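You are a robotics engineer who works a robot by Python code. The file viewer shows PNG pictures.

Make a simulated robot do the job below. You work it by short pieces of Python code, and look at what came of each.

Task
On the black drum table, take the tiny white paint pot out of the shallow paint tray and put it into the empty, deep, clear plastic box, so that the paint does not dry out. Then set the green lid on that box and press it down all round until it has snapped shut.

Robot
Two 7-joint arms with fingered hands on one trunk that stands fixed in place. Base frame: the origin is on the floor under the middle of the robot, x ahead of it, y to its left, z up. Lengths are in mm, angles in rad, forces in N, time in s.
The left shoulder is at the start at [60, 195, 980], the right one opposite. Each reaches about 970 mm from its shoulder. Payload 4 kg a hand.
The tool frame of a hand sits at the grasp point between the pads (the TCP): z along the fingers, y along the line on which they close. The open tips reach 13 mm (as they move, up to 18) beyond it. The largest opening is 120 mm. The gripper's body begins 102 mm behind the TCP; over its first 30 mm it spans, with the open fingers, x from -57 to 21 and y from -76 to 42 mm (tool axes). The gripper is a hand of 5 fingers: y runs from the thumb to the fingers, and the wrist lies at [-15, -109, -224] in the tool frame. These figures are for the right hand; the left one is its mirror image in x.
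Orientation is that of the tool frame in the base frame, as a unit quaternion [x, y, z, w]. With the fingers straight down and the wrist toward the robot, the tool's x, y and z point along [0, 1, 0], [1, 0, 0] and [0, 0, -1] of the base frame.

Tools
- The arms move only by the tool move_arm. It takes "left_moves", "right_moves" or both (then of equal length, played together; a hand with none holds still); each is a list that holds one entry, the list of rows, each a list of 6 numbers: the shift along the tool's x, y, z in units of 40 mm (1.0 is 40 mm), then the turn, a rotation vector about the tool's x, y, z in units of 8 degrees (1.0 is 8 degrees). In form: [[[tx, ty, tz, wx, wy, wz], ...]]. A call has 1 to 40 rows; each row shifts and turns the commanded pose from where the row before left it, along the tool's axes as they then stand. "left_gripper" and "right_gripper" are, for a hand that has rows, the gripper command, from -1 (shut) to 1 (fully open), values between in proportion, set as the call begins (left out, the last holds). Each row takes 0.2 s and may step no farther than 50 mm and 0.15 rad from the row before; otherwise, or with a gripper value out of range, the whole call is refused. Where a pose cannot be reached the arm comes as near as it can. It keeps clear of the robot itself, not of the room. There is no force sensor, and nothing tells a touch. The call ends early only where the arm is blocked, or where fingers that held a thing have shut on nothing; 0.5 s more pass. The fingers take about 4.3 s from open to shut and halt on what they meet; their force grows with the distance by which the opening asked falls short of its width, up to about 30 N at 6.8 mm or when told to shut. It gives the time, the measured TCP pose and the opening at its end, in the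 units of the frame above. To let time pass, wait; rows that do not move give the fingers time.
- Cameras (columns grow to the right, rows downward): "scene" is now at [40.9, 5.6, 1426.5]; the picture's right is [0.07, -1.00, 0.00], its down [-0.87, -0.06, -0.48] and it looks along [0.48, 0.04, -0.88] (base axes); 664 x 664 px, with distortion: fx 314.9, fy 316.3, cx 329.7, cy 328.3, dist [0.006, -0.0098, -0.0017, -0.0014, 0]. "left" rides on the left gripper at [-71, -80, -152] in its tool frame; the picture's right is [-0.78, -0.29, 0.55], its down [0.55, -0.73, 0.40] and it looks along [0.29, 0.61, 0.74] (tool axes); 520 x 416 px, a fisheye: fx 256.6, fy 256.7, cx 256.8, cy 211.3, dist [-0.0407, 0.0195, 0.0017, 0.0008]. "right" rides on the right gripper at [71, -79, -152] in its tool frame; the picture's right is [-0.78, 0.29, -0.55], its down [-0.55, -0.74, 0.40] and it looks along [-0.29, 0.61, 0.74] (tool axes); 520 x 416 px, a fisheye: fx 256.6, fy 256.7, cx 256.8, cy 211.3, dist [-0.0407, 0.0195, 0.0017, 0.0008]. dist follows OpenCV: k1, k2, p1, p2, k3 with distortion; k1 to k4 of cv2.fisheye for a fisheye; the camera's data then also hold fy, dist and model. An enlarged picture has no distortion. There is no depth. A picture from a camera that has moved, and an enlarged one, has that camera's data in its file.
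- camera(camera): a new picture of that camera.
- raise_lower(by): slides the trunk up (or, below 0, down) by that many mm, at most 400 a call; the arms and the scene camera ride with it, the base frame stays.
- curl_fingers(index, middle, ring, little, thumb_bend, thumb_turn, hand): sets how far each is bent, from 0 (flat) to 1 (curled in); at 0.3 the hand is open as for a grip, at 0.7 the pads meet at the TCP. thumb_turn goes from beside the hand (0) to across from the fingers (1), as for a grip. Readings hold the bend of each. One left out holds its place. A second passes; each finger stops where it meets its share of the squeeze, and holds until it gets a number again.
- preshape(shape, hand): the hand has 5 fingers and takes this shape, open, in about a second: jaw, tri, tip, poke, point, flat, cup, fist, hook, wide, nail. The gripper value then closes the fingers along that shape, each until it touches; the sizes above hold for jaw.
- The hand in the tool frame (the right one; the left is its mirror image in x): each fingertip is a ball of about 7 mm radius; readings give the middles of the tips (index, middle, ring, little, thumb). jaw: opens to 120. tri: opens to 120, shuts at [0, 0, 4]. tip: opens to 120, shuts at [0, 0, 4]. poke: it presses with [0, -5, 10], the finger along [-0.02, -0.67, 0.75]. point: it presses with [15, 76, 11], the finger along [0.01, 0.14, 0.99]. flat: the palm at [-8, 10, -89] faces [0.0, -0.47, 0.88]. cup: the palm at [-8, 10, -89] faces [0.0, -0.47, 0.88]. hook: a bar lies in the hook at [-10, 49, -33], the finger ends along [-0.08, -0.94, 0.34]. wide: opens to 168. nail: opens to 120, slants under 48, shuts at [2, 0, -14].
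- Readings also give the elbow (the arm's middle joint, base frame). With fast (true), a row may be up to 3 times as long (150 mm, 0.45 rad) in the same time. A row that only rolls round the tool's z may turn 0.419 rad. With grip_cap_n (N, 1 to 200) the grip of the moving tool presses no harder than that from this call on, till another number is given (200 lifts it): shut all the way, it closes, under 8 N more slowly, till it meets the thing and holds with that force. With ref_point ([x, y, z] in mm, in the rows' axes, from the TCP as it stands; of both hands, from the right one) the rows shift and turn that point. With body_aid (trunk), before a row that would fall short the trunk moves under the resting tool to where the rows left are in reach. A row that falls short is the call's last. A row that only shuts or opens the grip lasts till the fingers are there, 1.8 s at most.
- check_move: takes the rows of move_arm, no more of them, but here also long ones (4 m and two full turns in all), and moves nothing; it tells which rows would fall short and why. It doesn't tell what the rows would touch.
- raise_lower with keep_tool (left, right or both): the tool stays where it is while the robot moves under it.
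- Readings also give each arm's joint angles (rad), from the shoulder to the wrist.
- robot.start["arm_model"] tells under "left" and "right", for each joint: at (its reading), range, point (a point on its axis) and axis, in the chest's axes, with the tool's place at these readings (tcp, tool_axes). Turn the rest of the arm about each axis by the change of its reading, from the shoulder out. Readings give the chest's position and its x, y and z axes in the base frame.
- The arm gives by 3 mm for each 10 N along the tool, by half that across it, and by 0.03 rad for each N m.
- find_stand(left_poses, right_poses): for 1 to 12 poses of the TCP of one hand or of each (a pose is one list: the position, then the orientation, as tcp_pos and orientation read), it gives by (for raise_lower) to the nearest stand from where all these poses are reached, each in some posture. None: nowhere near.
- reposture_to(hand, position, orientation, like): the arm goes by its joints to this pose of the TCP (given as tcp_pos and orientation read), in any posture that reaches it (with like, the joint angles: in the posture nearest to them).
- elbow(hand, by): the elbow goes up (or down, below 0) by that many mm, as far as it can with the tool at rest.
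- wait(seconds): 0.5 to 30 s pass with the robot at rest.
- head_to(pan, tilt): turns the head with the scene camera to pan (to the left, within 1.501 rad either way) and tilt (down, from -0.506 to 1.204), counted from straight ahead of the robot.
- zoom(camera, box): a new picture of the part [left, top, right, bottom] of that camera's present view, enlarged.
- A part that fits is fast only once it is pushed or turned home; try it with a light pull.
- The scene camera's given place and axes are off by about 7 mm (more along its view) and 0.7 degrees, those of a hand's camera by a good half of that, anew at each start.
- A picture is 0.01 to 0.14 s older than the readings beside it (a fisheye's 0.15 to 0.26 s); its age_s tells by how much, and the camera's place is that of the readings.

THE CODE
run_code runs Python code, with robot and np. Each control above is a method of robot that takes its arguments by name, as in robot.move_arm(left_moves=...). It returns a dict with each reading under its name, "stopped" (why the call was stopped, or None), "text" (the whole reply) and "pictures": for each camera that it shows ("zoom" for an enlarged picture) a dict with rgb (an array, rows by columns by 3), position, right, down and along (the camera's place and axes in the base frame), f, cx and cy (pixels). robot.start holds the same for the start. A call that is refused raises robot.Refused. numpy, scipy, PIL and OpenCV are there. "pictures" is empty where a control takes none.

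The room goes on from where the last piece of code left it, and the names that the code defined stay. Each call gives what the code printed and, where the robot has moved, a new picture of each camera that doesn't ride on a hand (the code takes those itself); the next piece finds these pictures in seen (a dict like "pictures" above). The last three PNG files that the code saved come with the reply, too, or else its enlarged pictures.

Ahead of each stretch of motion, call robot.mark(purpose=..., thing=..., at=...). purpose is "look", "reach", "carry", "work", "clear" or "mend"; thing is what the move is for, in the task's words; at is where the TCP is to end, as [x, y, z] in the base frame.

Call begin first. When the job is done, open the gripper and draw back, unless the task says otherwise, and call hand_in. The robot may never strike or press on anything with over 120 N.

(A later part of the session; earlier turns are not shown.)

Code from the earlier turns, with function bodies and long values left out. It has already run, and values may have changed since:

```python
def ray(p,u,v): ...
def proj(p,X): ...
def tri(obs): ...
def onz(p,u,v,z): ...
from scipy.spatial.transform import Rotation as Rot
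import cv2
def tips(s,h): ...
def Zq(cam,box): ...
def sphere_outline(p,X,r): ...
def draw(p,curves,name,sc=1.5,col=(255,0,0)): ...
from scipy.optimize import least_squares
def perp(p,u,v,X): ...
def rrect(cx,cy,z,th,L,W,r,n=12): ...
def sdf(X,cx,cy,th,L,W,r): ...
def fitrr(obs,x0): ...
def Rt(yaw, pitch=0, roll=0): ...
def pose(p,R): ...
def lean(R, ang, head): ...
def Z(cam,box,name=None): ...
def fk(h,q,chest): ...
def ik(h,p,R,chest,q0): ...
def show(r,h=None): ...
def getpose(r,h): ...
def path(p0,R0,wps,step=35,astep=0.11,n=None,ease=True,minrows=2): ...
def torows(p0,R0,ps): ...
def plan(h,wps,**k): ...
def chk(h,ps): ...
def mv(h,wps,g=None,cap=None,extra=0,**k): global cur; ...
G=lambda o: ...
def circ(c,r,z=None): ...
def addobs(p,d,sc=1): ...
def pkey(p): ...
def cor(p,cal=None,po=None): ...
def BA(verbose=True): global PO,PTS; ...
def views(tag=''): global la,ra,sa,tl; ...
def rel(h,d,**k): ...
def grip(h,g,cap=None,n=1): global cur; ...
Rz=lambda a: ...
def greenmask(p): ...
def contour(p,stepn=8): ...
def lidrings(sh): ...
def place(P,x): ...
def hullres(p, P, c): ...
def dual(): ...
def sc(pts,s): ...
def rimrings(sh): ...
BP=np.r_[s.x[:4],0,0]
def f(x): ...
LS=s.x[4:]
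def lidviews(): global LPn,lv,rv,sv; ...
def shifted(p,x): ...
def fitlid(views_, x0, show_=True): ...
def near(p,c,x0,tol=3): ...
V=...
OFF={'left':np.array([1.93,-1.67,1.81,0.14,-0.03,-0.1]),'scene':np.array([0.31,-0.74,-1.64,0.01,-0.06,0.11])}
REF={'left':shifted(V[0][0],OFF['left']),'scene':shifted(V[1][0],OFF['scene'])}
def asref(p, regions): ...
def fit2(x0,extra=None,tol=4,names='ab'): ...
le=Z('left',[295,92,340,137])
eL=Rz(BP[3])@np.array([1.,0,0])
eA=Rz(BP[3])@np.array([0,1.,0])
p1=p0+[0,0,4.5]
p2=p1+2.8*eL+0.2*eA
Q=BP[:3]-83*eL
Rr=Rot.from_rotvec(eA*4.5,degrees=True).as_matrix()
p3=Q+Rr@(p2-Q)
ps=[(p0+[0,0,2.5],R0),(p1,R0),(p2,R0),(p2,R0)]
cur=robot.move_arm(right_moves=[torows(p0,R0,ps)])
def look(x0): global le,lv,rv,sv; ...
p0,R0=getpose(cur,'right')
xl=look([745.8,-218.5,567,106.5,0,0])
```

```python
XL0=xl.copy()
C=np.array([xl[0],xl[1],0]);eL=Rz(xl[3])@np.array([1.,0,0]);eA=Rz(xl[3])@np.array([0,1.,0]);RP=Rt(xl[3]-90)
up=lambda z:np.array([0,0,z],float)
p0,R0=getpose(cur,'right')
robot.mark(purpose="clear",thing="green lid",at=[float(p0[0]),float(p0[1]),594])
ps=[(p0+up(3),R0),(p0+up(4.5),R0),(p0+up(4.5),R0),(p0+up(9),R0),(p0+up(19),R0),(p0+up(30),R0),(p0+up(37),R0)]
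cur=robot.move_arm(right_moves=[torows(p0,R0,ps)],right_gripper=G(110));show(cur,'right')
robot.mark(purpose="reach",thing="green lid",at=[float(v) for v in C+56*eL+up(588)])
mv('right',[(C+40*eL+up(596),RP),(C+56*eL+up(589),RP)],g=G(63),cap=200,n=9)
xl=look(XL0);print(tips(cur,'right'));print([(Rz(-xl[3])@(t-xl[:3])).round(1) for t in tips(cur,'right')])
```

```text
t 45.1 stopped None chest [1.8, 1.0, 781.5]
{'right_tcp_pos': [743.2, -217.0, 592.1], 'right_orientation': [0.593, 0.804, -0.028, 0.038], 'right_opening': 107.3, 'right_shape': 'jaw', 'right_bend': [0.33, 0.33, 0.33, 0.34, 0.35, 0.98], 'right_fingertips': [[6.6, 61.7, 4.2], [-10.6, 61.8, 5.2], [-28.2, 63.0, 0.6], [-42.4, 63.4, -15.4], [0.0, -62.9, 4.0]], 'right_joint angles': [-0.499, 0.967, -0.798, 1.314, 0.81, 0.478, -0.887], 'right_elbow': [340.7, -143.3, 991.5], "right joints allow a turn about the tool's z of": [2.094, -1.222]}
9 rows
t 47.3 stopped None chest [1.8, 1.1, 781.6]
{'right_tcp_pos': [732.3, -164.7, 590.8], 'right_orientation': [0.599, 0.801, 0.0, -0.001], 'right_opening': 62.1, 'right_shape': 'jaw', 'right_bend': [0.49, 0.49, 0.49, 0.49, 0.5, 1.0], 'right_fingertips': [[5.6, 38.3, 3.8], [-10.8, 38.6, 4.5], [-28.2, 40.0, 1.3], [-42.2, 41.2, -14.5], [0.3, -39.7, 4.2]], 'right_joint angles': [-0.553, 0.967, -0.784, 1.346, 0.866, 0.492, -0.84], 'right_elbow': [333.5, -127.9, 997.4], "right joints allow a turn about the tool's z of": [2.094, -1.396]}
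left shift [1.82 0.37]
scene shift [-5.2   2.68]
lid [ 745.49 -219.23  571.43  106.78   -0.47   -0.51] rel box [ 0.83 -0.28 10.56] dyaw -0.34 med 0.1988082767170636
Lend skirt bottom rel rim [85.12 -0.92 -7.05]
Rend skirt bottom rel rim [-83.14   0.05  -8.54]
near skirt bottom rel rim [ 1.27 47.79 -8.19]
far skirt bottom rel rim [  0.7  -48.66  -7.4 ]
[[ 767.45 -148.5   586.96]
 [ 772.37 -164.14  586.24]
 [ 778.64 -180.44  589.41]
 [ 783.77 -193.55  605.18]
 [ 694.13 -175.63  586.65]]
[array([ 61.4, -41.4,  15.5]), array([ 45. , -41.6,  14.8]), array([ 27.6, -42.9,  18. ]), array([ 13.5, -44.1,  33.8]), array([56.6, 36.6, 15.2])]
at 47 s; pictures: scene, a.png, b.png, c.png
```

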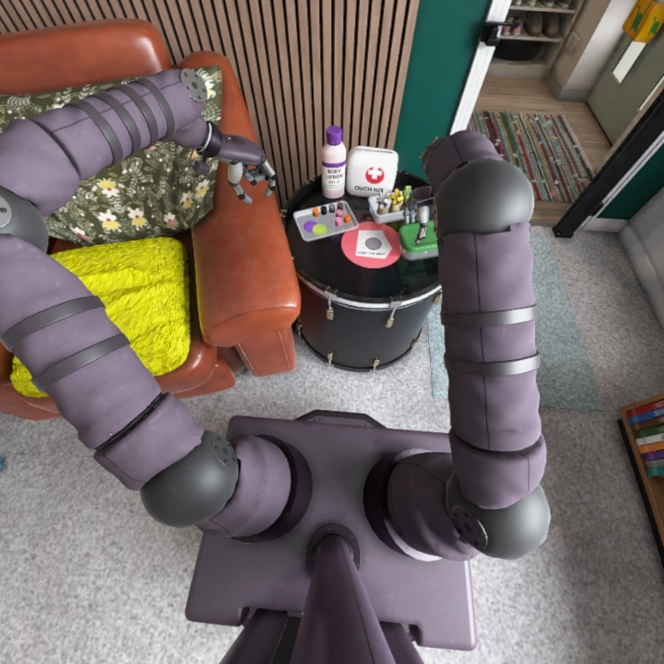

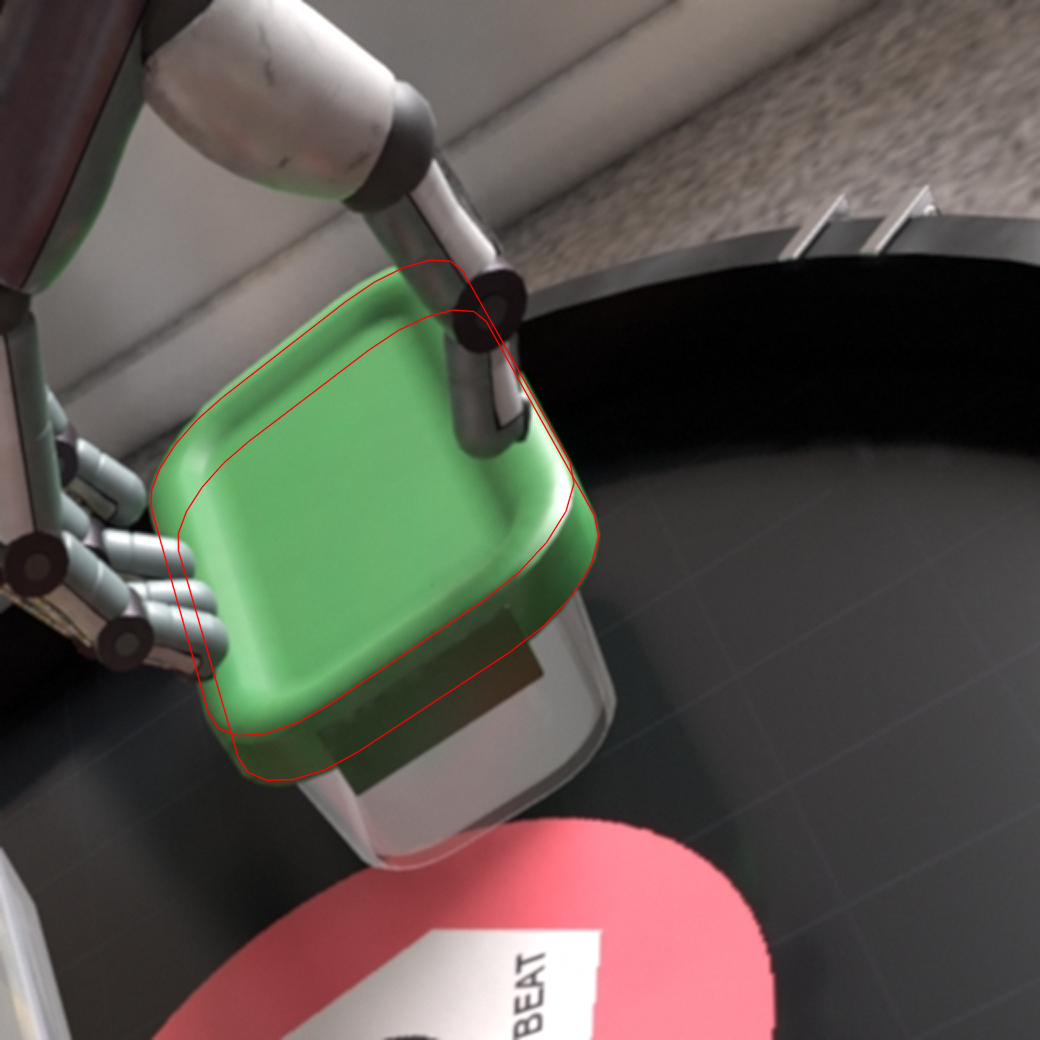

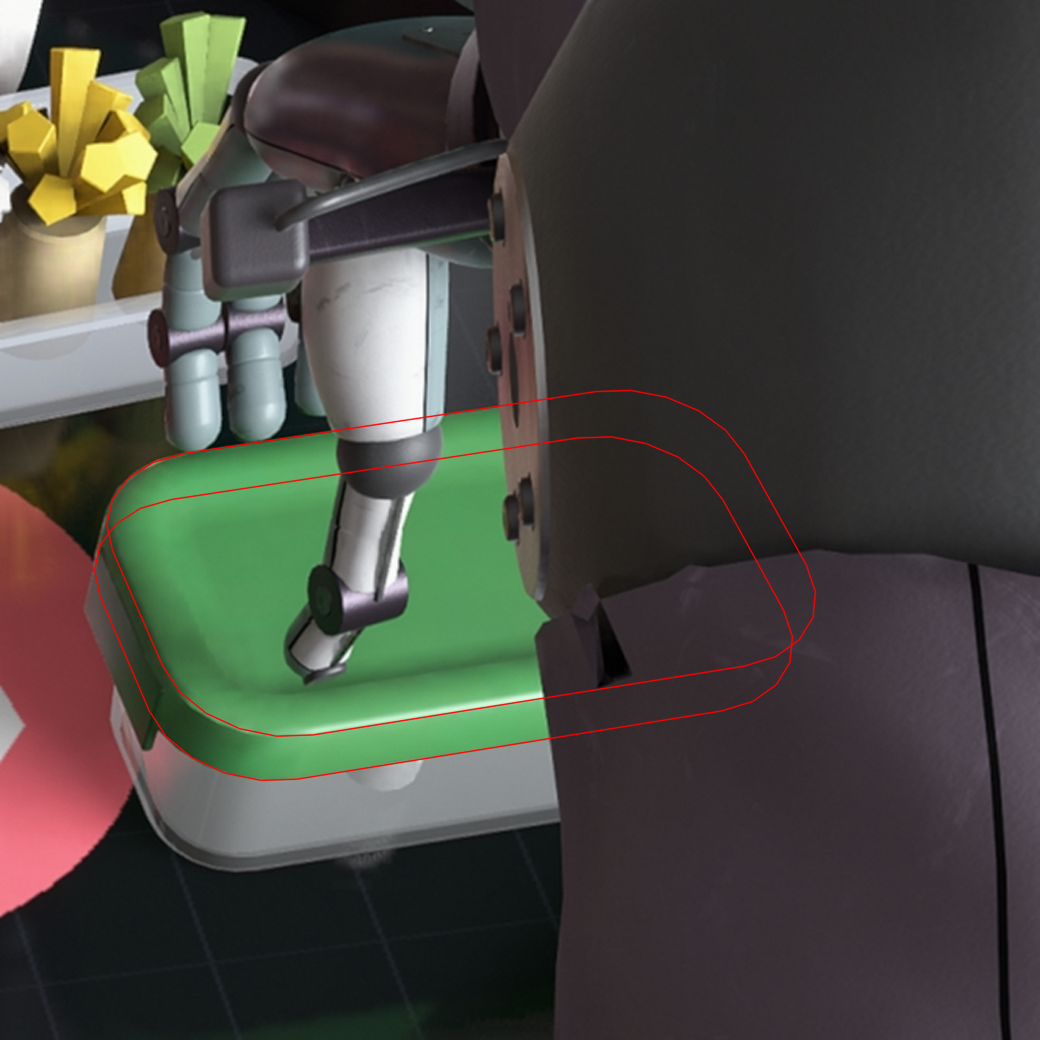

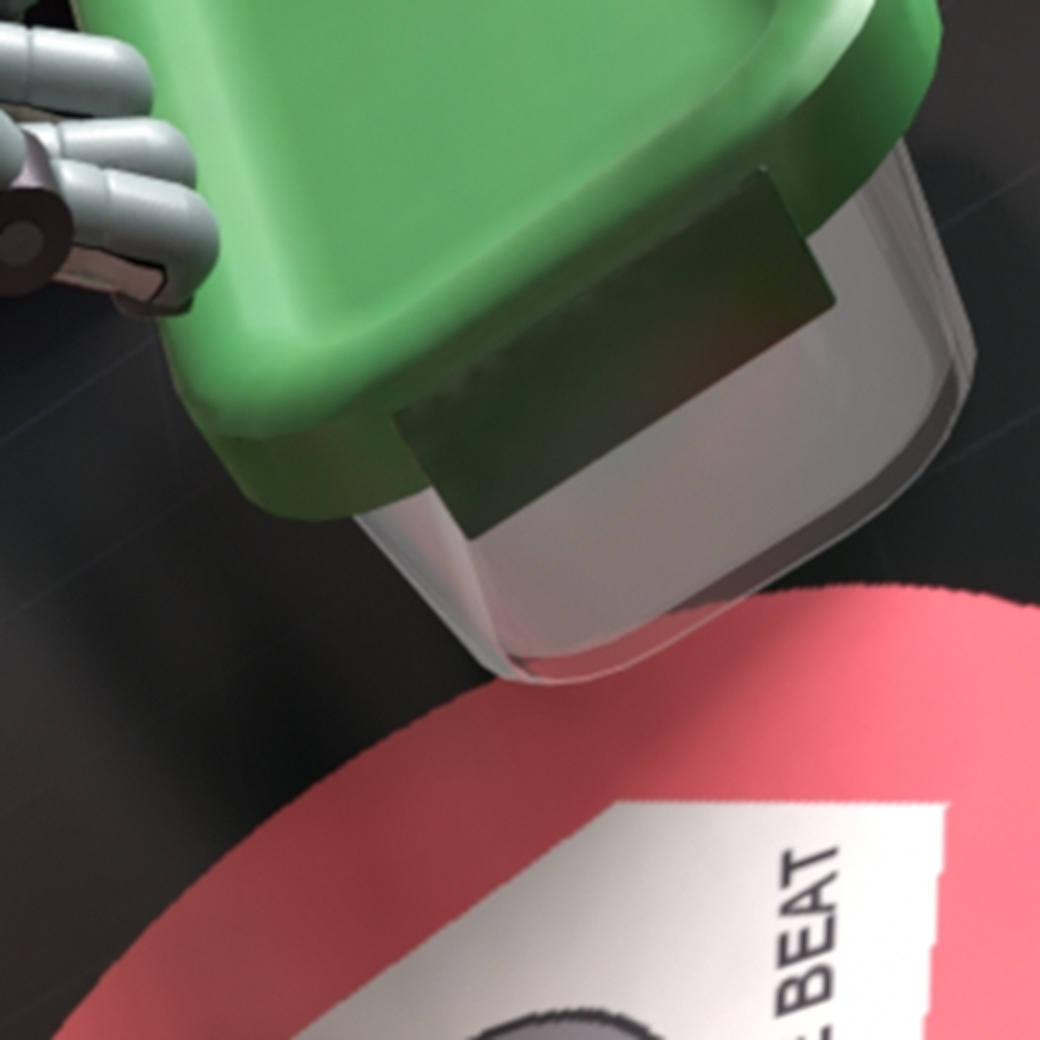

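```python
_asref=asref
def asref(p,regions):
    return _asref(p,[(0,120,70,275)] if p['cam']=='scene' else regions)
xl=look(XL0);XL1=xl.copy();le_before=le
p0,R0=getpose(cur,'right')
robot.mark(purpose="work",thing="green lid",at=[float(v) for v in C+56*eL+up(579)])
d=2*eA
ps=[(p0+d+up(-z),R0) for z in (4,8,11,14,17,20,23,25,25)]
cur=robot.move_arm(right_moves=[torows(p0,R0,ps)]);show(cur,'right');cmd=ps[-1][0];print(cmd)
xl=look(XL0);print([(Rz(-xl[3])@(t-xl[:3])).round(1) for t in tips(cur,'right')])
```

```text
left shift [1.82 0.36]
scene shift [-0.58  0.37]
lid [ 745.09 -218.65  570.99  106.53   -0.56   -0.05] rel box [ 1.5  -0.07 10.12] dyaw -0.59 med 0.24127254166395257
Lend skirt bottom rel rim [85.64 -1.12 -8.16]
Rend skirt bottom rel rim [-82.61   0.61  -8.32]
near skirt bottom rel rim [ 2.01 47.97 -8.71]
far skirt bottom rel rim [  1.02 -48.47  -7.77]
t 49.7 stopped None chest [-0.7, 1.3, 781.4]
{'right_tcp_pos': [731.0, -164.8, 580.6], 'right_orientation': [0.599, 0.801, 0.002, 0.001], 'right_opening': 65.1, 'right_shape': 'jaw', 'right_bend': [0.5, 0.49, 0.49, 0.49, 0.47, 1.0], 'right_fingertips': [[6.2, 37.2, 4.4], [-10.8, 38.6, 4.5], [-28.2, 40.0, 1.3], [-42.2, 41.2, -14.5], [0.9, -41.6, 3.3]], 'right_joint angles': [-0.531, 0.974, -0.757, 1.347, 0.874, 0.469, -0.857], 'right_elbow': [336.8, -132.3, 993.3], "right joints allow a turn about the tool's z of": [2.094, -1.396]}
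[ 730.38 -165.27  565.8 ]
left shift [0.88 0.76]
scene shift [-1.36  2.81]
lid [ 745.45 -217.64  571.49  106.66    0.03    0.15] rel box [ 2.36 -0.72 10.62] dyaw -0.46 med 0.19510248287904583
Lend skirt bottom rel rim [86.44 -1.38 -7.96]
Rend skirt bottom rel rim [-81.82  -0.04  -7.52]
near skirt bottom rel rim [ 2.69 47.52 -7.72]
far skirt bottom rel rim [  1.92 -48.93  -7.76]
[array([ 60.8, -38.5,   4.9]), array([ 43.8, -39.9,   4.8]), array([ 26.4, -41.2,   8. ]), array([ 12.4, -42.3,  23.8]), array([55.8, 40.3,  5.6])]
at 50 s; pictures: scene, a.png, b.png, c.png
```

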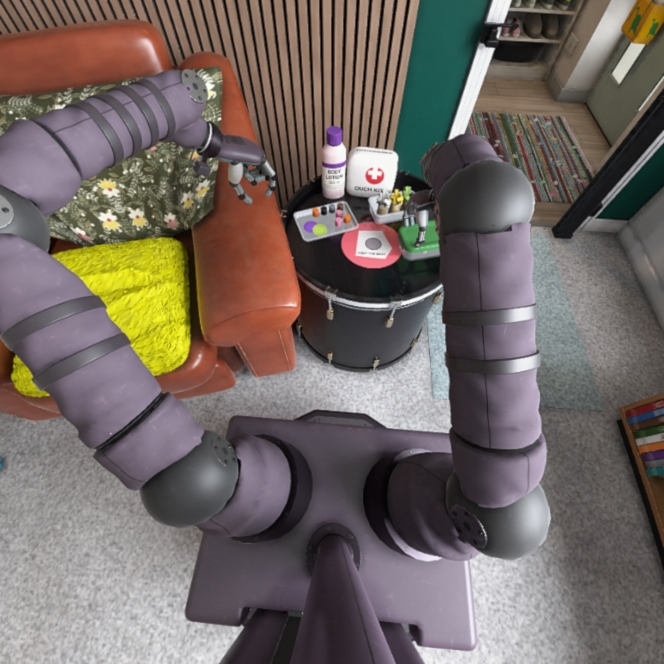

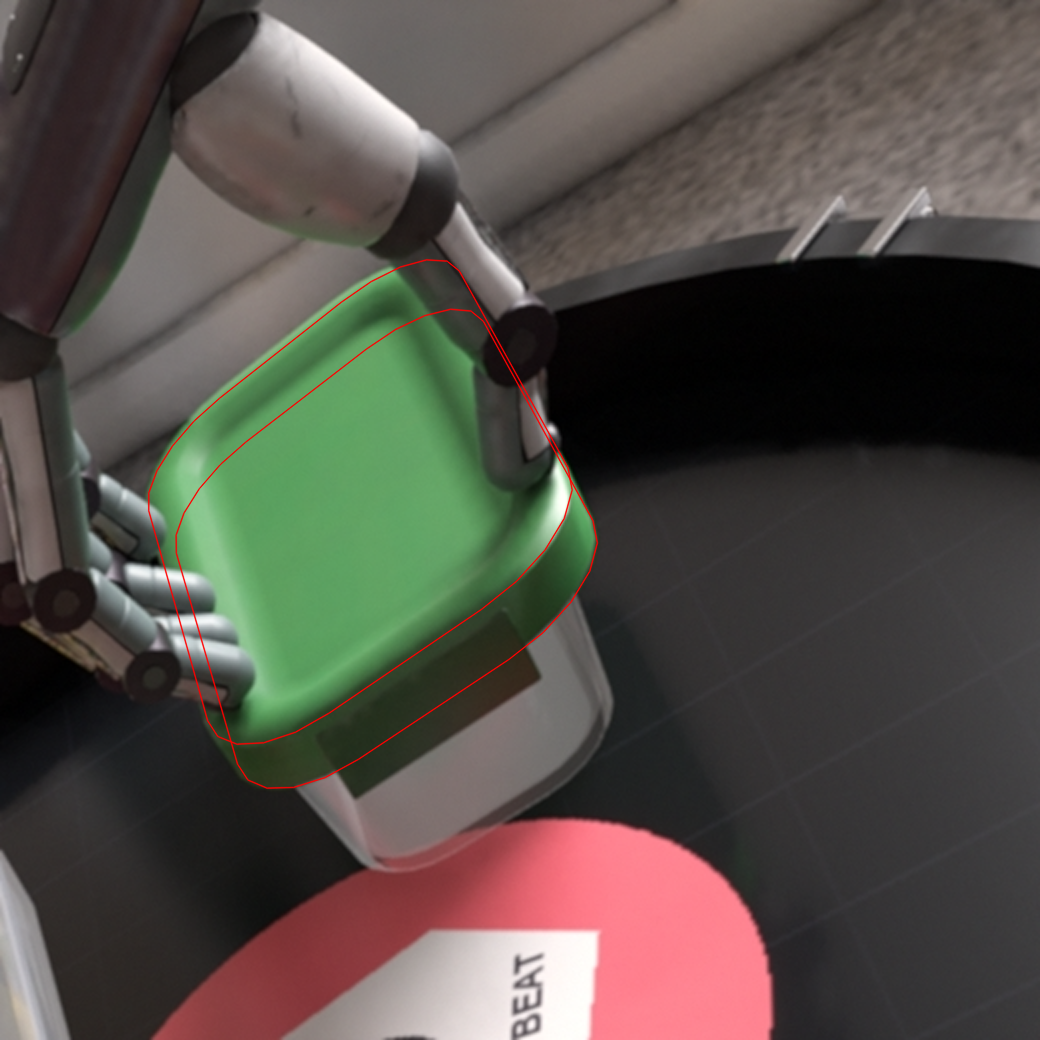

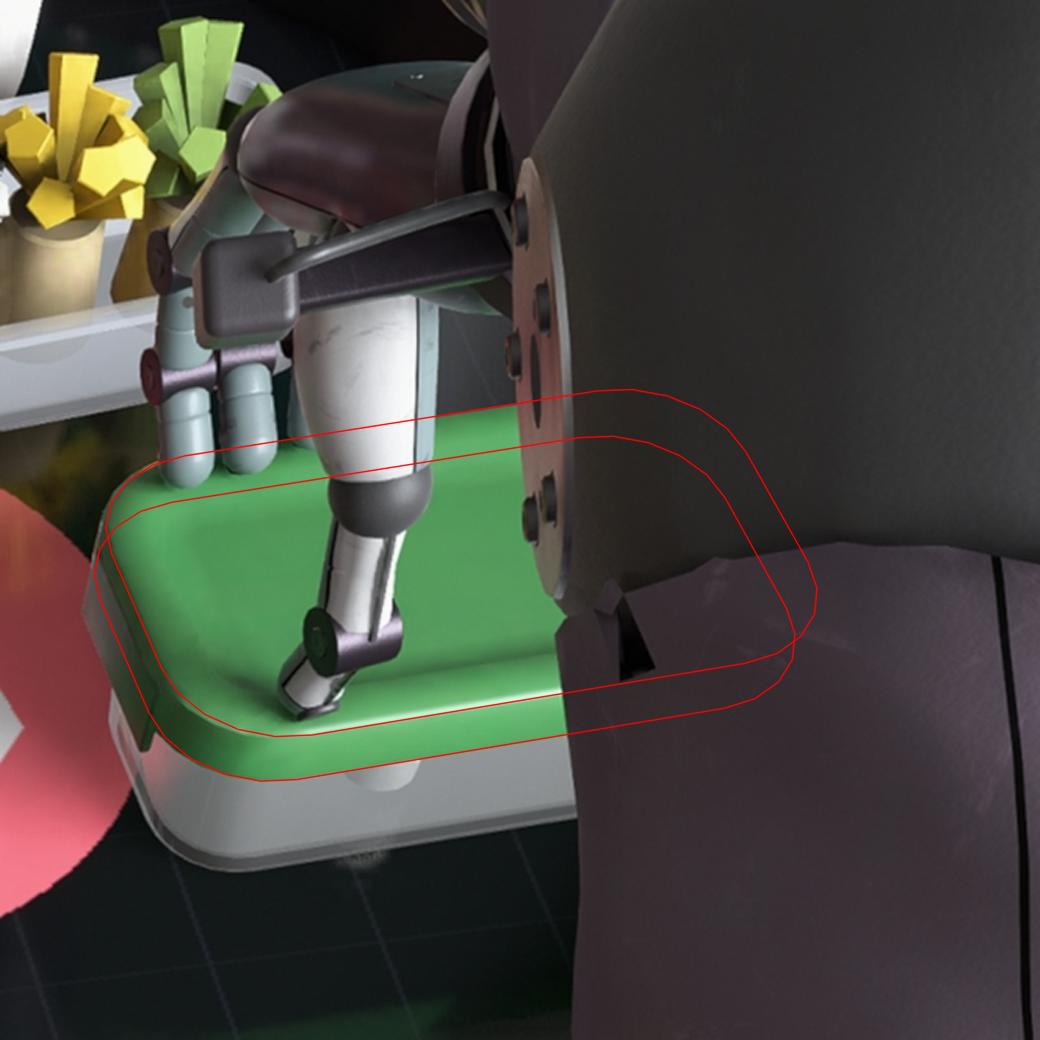

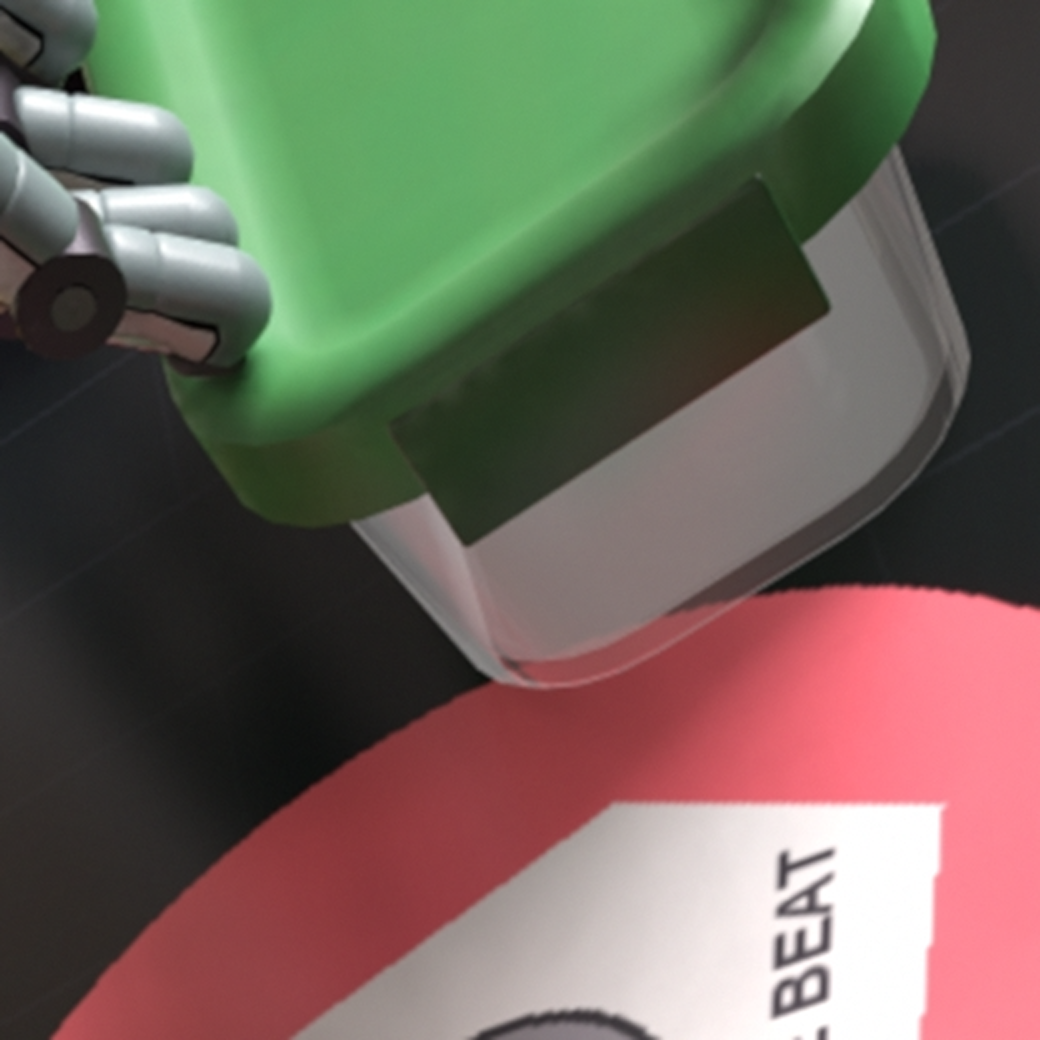

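```python
le_50=le
p0,R0=getpose(cur,'right')
ps=[(p0+up(-z),R0) for z in (2,4,6,6)]
cur=robot.move_arm(right_moves=[torows(p0,R0,ps)]);show(cur,'right');cmd=cmd+up(-6);print(cmd)
xl=look(XL0);print([(Rz(-xl[3])@(t-xl[:3])).round(1) for t in tips(cur,'right')])
```

```text
t 51.2 stopped None chest [-1.0, 1.4, 781.5]
{'right_tcp_pos': [731.7, -164.1, 580.7], 'right_orientation': [0.6, 0.8, -0.003, -0.002], 'right_opening': 62.5, 'right_shape': 'jaw', 'right_bend': [0.51, 0.51, 0.49, 0.49, 0.48, 1.0], 'right_fingertips': [[6.2, 36.6, 4.6], [-11.5, 36.4, 4.5], [-28.2, 40.0, 1.3], [-42.2, 41.2, -14.5], [0.5, -42.0, 5.0]], 'right_joint angles': [-0.531, 0.988, -0.768, 1.33, 0.862, 0.487, -0.834], 'right_elbow': [338.6, -126.0, 987.0], "right joints allow a turn about the tool's z of": [2.094, -1.396]}
[ 730.38 -165.27  559.8 ]
left shift [0.92 1.63]
scene shift [-0.94  3.42]
lid [ 745.51 -217.29  571.32  106.77    0.44    0.22] rel box [ 2.68 -0.88 10.45] dyaw -0.35 med 0.25286122387587406
Lend skirt bottom rel rim [86.74 -1.24 -8.23]
Rend skirt bottom rel rim [-81.52  -0.23  -7.59]
near skirt bottom rel rim [ 2.9  47.49 -7.53]
far skirt bottom rel rim [  2.31 -48.96  -8.28]
[array([ 60.8, -38.7,   4.5]), array([ 43.1, -38.4,   4.6]), array([ 26.4, -41.9,   7.8]), array([ 12.4, -43. ,  23.6]), array([55.8, 39.9,  4.7])]
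at 51 s; pictures: scene, a.png, b.png, c.png
```

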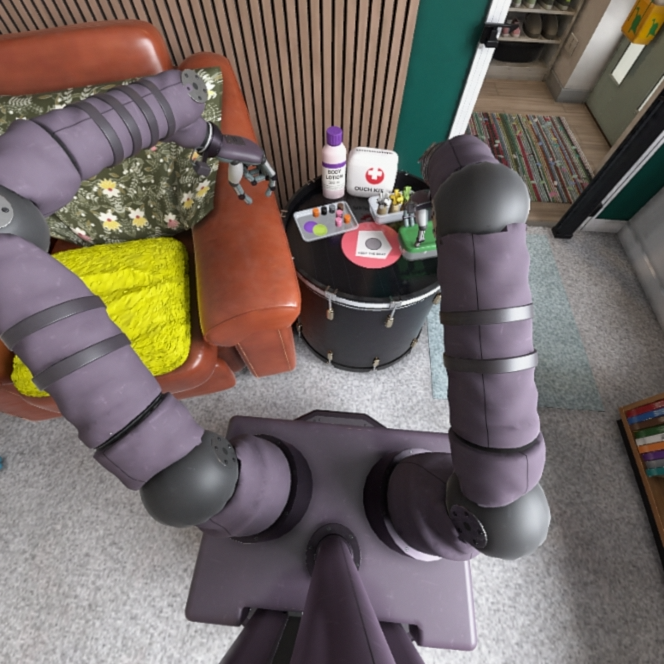

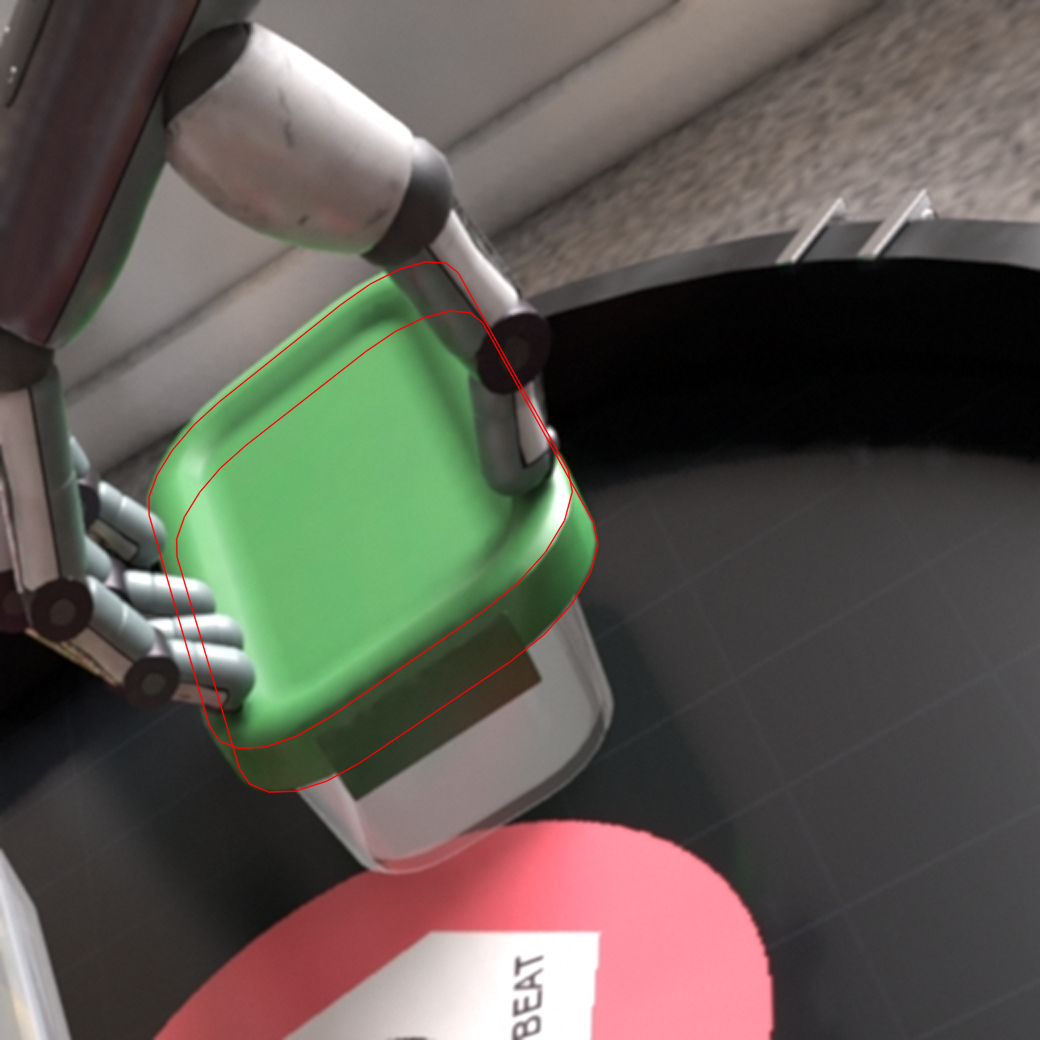

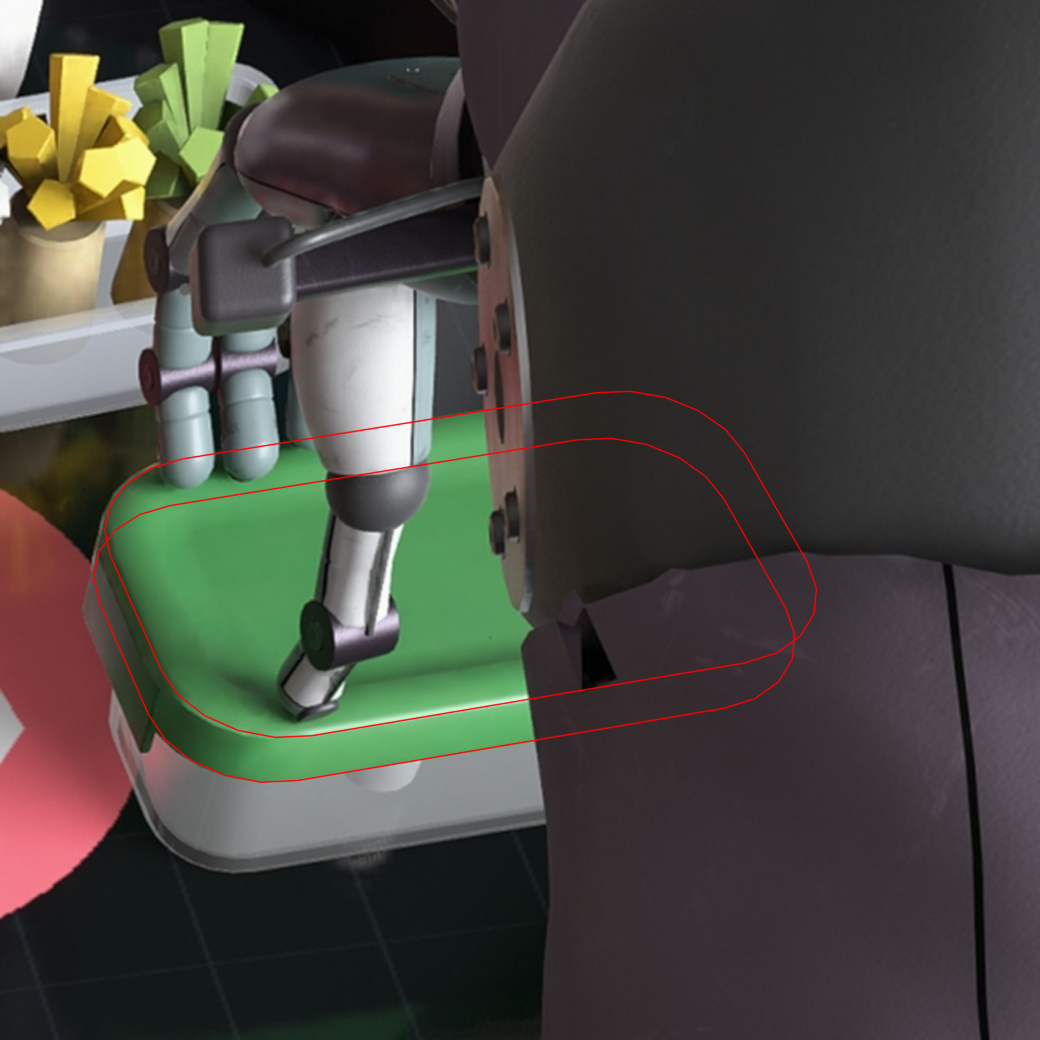

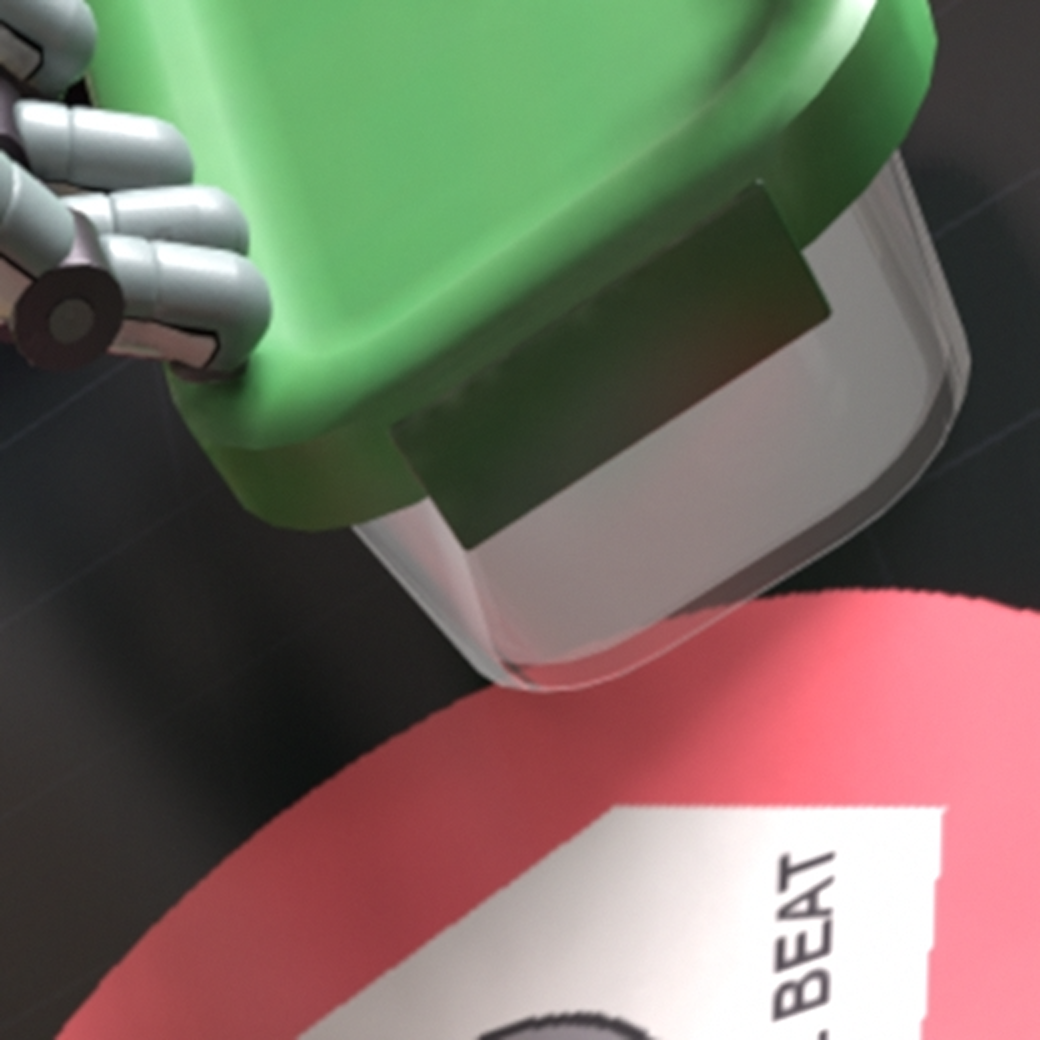

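```python
def press_at(long_,zlow=562):
    global cur,cmd
    R0=getpose(cur,'right')[1]
    a=np.r_[cmd[:2],0];b=C+long_*eL
    ps=[(a+up(z),R0) for z in (570,581,589)]
    n=max(3,int(np.linalg.norm(b-a)/22)+1)
    for i in range(1,n+1):
        u=(1-np.cos(np.pi*i/n))/2;ps.append((a+(b-a)*u+up(590+5*np.sin(np.pi*i/(n+.5))),R0))
    ps+=[(b+up(z),R0) for z in list(np.linspace(585,zlow,7))+[zlow]]
    robot.mark(purpose="work",thing="green lid",at=[float(v) for v in b+up(580)])
    cur=robot.move_arm(right_moves=[torows(cmd,R0,ps)]);show(cur,'right');cmd=ps[-1][0];print(cmd)
press_at(-53)
xl=look(XL0);print([(Rz(-xl[3])@(t-xl[:3])).round(1) for t in tips(cur,'right')])
```

```text
t 55.0 stopped None chest [-0.8, 1.4, 781.8]
{'right_tcp_pos': [760.8, -269.9, 577.9], 'right_orientation': [0.599, 0.801, -0.004, -0.002], 'right_opening': 62.5, 'right_shape': 'jaw', 'right_bend': [0.5, 0.5, 0.49, 0.49, 0.49, 1.0], 'right_fingertips': [[5.4, 37.4, 5.3], [-11.0, 38.3, 4.0], [-28.2, 40.0, 1.3], [-42.2, 41.2, -14.5], [-0.3, -39.7, 4.2]], 'right_joint angles': [-0.29, 1.002, -0.728, 1.126, 0.836, 0.625, -0.927], 'right_elbow': [364.5, -189.1, 959.5], "right joints allow a turn about the tool's z of": [1.92, -0.873]}
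[ 760.75 -269.15  562.  ]
left shift [0.86 0.86]
scene shift [-0.64  3.97]
lid [ 745.49 -216.79  571.89  106.49    0.03   -0.84] rel box [ 3.16 -1.01 11.02] dyaw -0.62 med 0.18168626405759086
Lend skirt bottom rel rim [87.55 -1.91 -6.11]
Rend skirt bottom rel rim [-80.69  -0.09  -8.56]
near skirt bottom rel rim [ 3.95 47.22 -7.31]
far skirt bottom rel rim [  2.91 -49.22  -7.36]
[array([-49.9, -37. ,   0.4]), array([-66.3, -37.8,   1.7]), array([-83.5, -39.5,   4.4]), array([-97.5, -40.9,  20.2]), array([-55.5,  40.1,   2.2])]
at 55 s; pictures: scene, a.png, b.png, c.png
```

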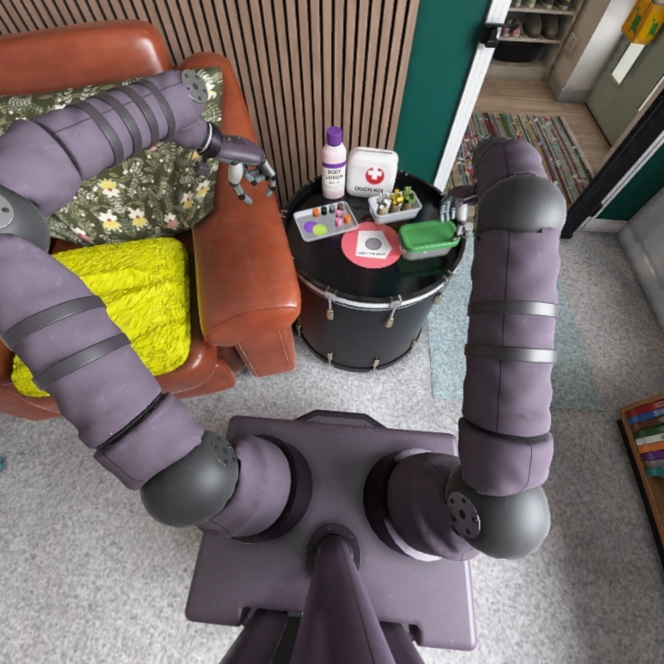

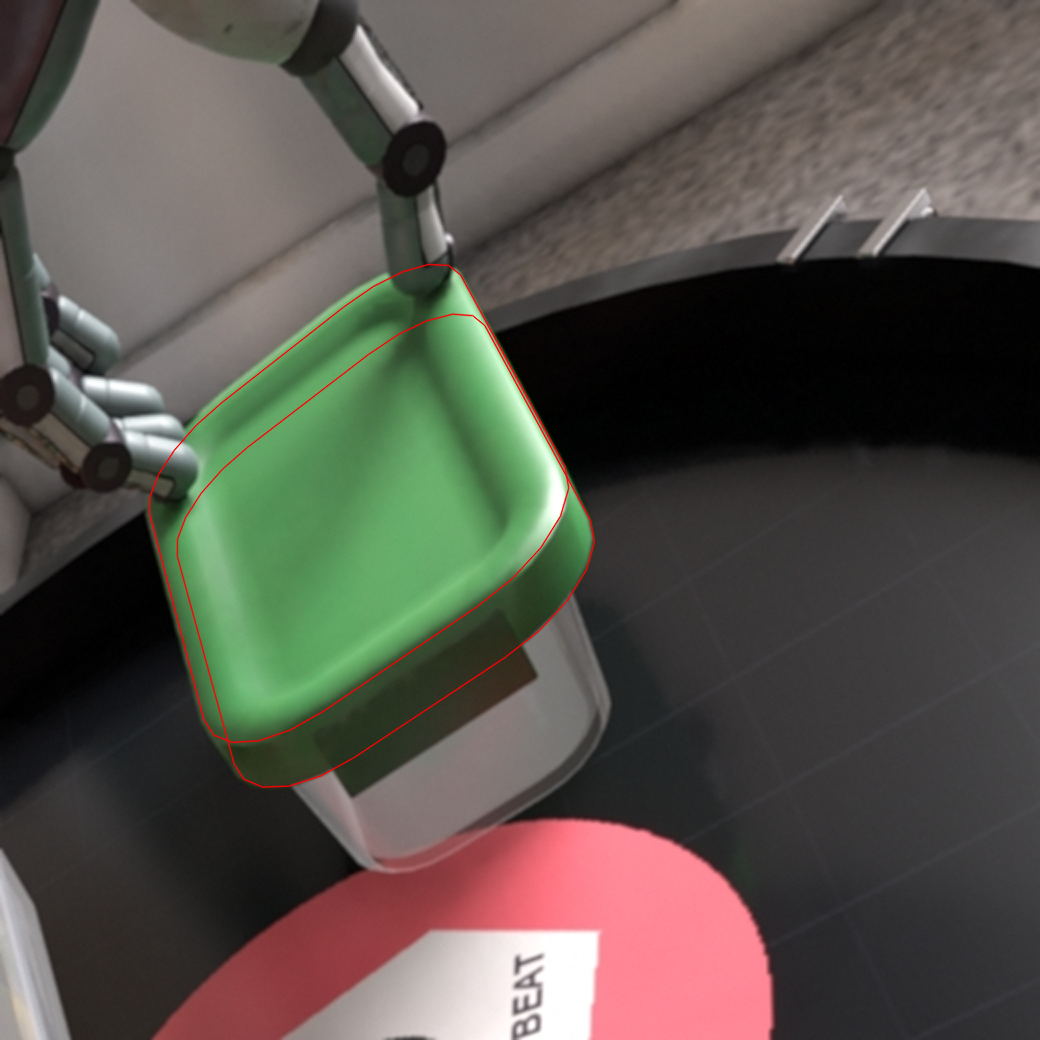

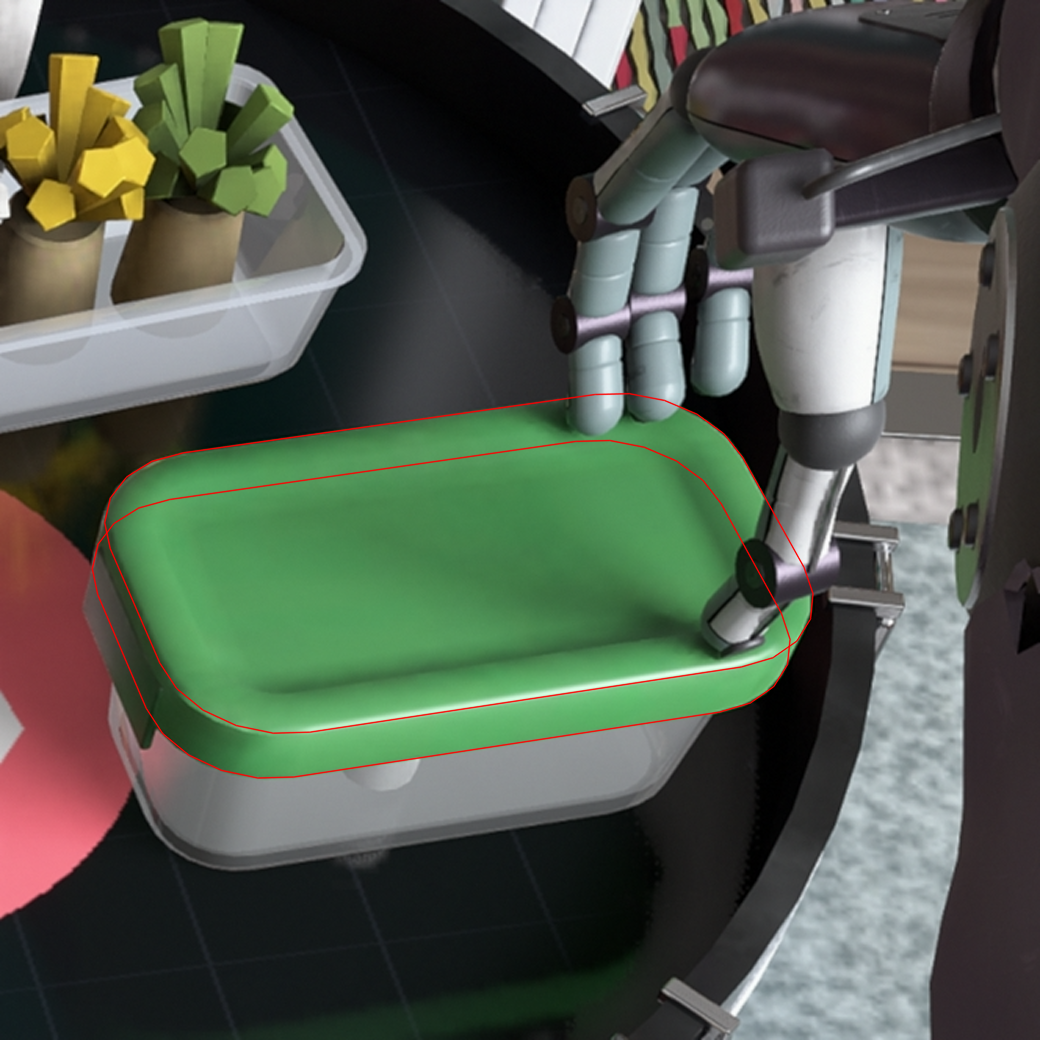

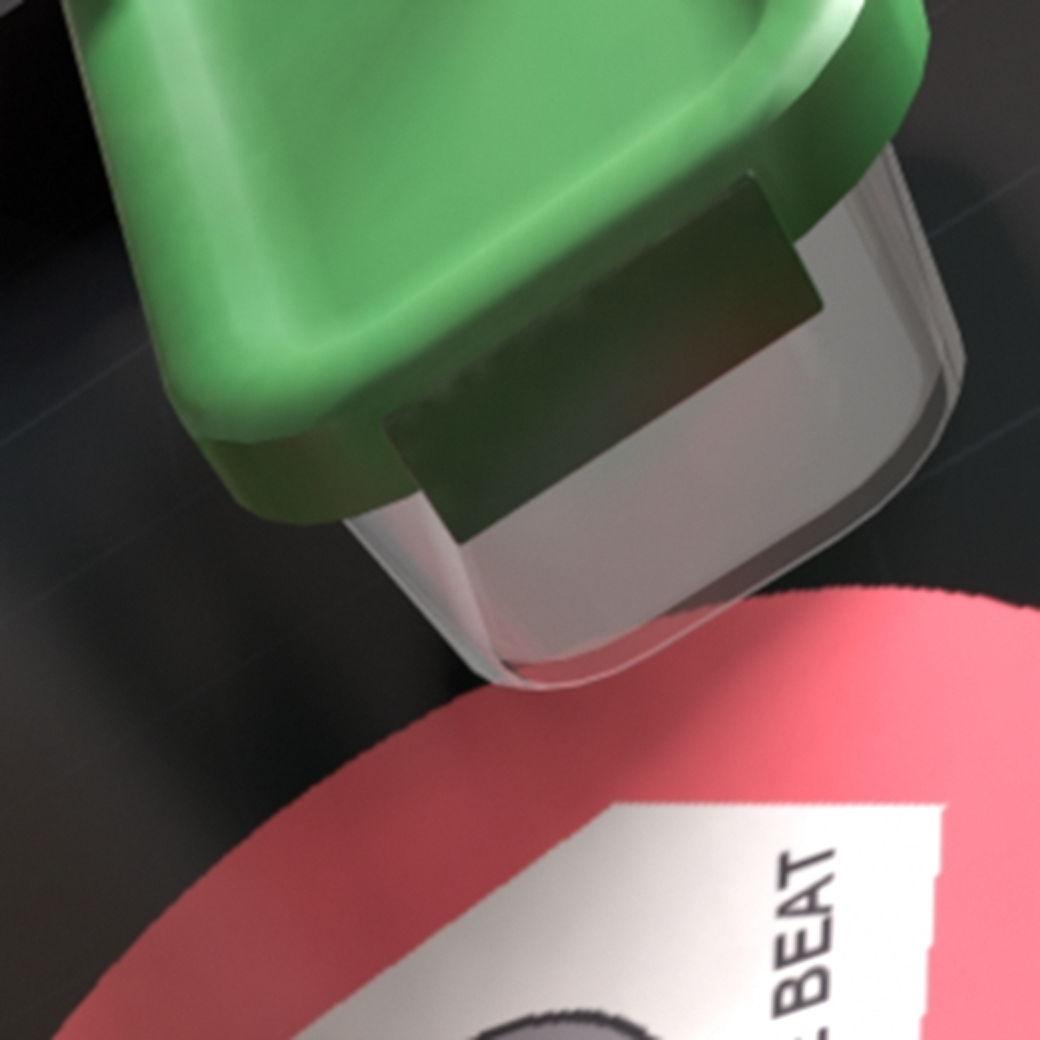

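```python
press_at(3,561)
xl=look(XL0);print([(Rz(-xl[3])@(t-xl[:3])).round(1) for t in tips(cur,'right')])
```

```text
t 58.3 stopped None chest [-0.1, 0.7, 779.4]
{'right_tcp_pos': [744.1, -214.2, 578.8], 'right_orientation': [0.599, 0.801, -0.008, -0.005], 'right_opening': 63.2, 'right_shape': 'jaw', 'right_bend': [0.5, 0.5, 0.49, 0.49, 0.48, 1.0], 'right_fingertips': [[5.4, 37.4, 5.3], [-11.0, 38.3, 4.0], [-28.2, 40.0, 1.3], [-42.2, 41.2, -14.5], [0.6, -41.3, 3.7]], 'right_joint angles': [-0.422, 0.991, -0.757, 1.243, 0.845, 0.557, -0.874], 'right_elbow': [352.8, -156.4, 973.6], "right joints allow a turn about the tool's z of": [2.094, -1.222]}
[ 744.89 -215.45  561.  ]
left shift [0.96 0.7 ]
scene shift [0.05 2.12]
lid [ 748.2  -216.61  571.54  106.3    -0.21   -0.48] rel box [ 2.53 -3.64 10.68] dyaw -0.82 med 0.18600685316436255
Lend skirt bottom rel rim [86.81 -4.91 -6.97]
Rend skirt bottom rel rim [-81.43  -2.51  -8.39]
near skirt bottom rel rim [ 3.38 44.51 -7.86]
far skirt bottom rel rim [  2.   -51.93  -7.5 ]
[array([  8.9, -34. ,   1.2]), array([ -7.5, -35. ,   2.6]), array([-24.7, -36.8,   5.2]), array([-38.6, -38.3,  21. ]), array([ 4. , 44.6,  4.3])]
at 58 s; pictures: scene, a.png, b.png, c.png
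```

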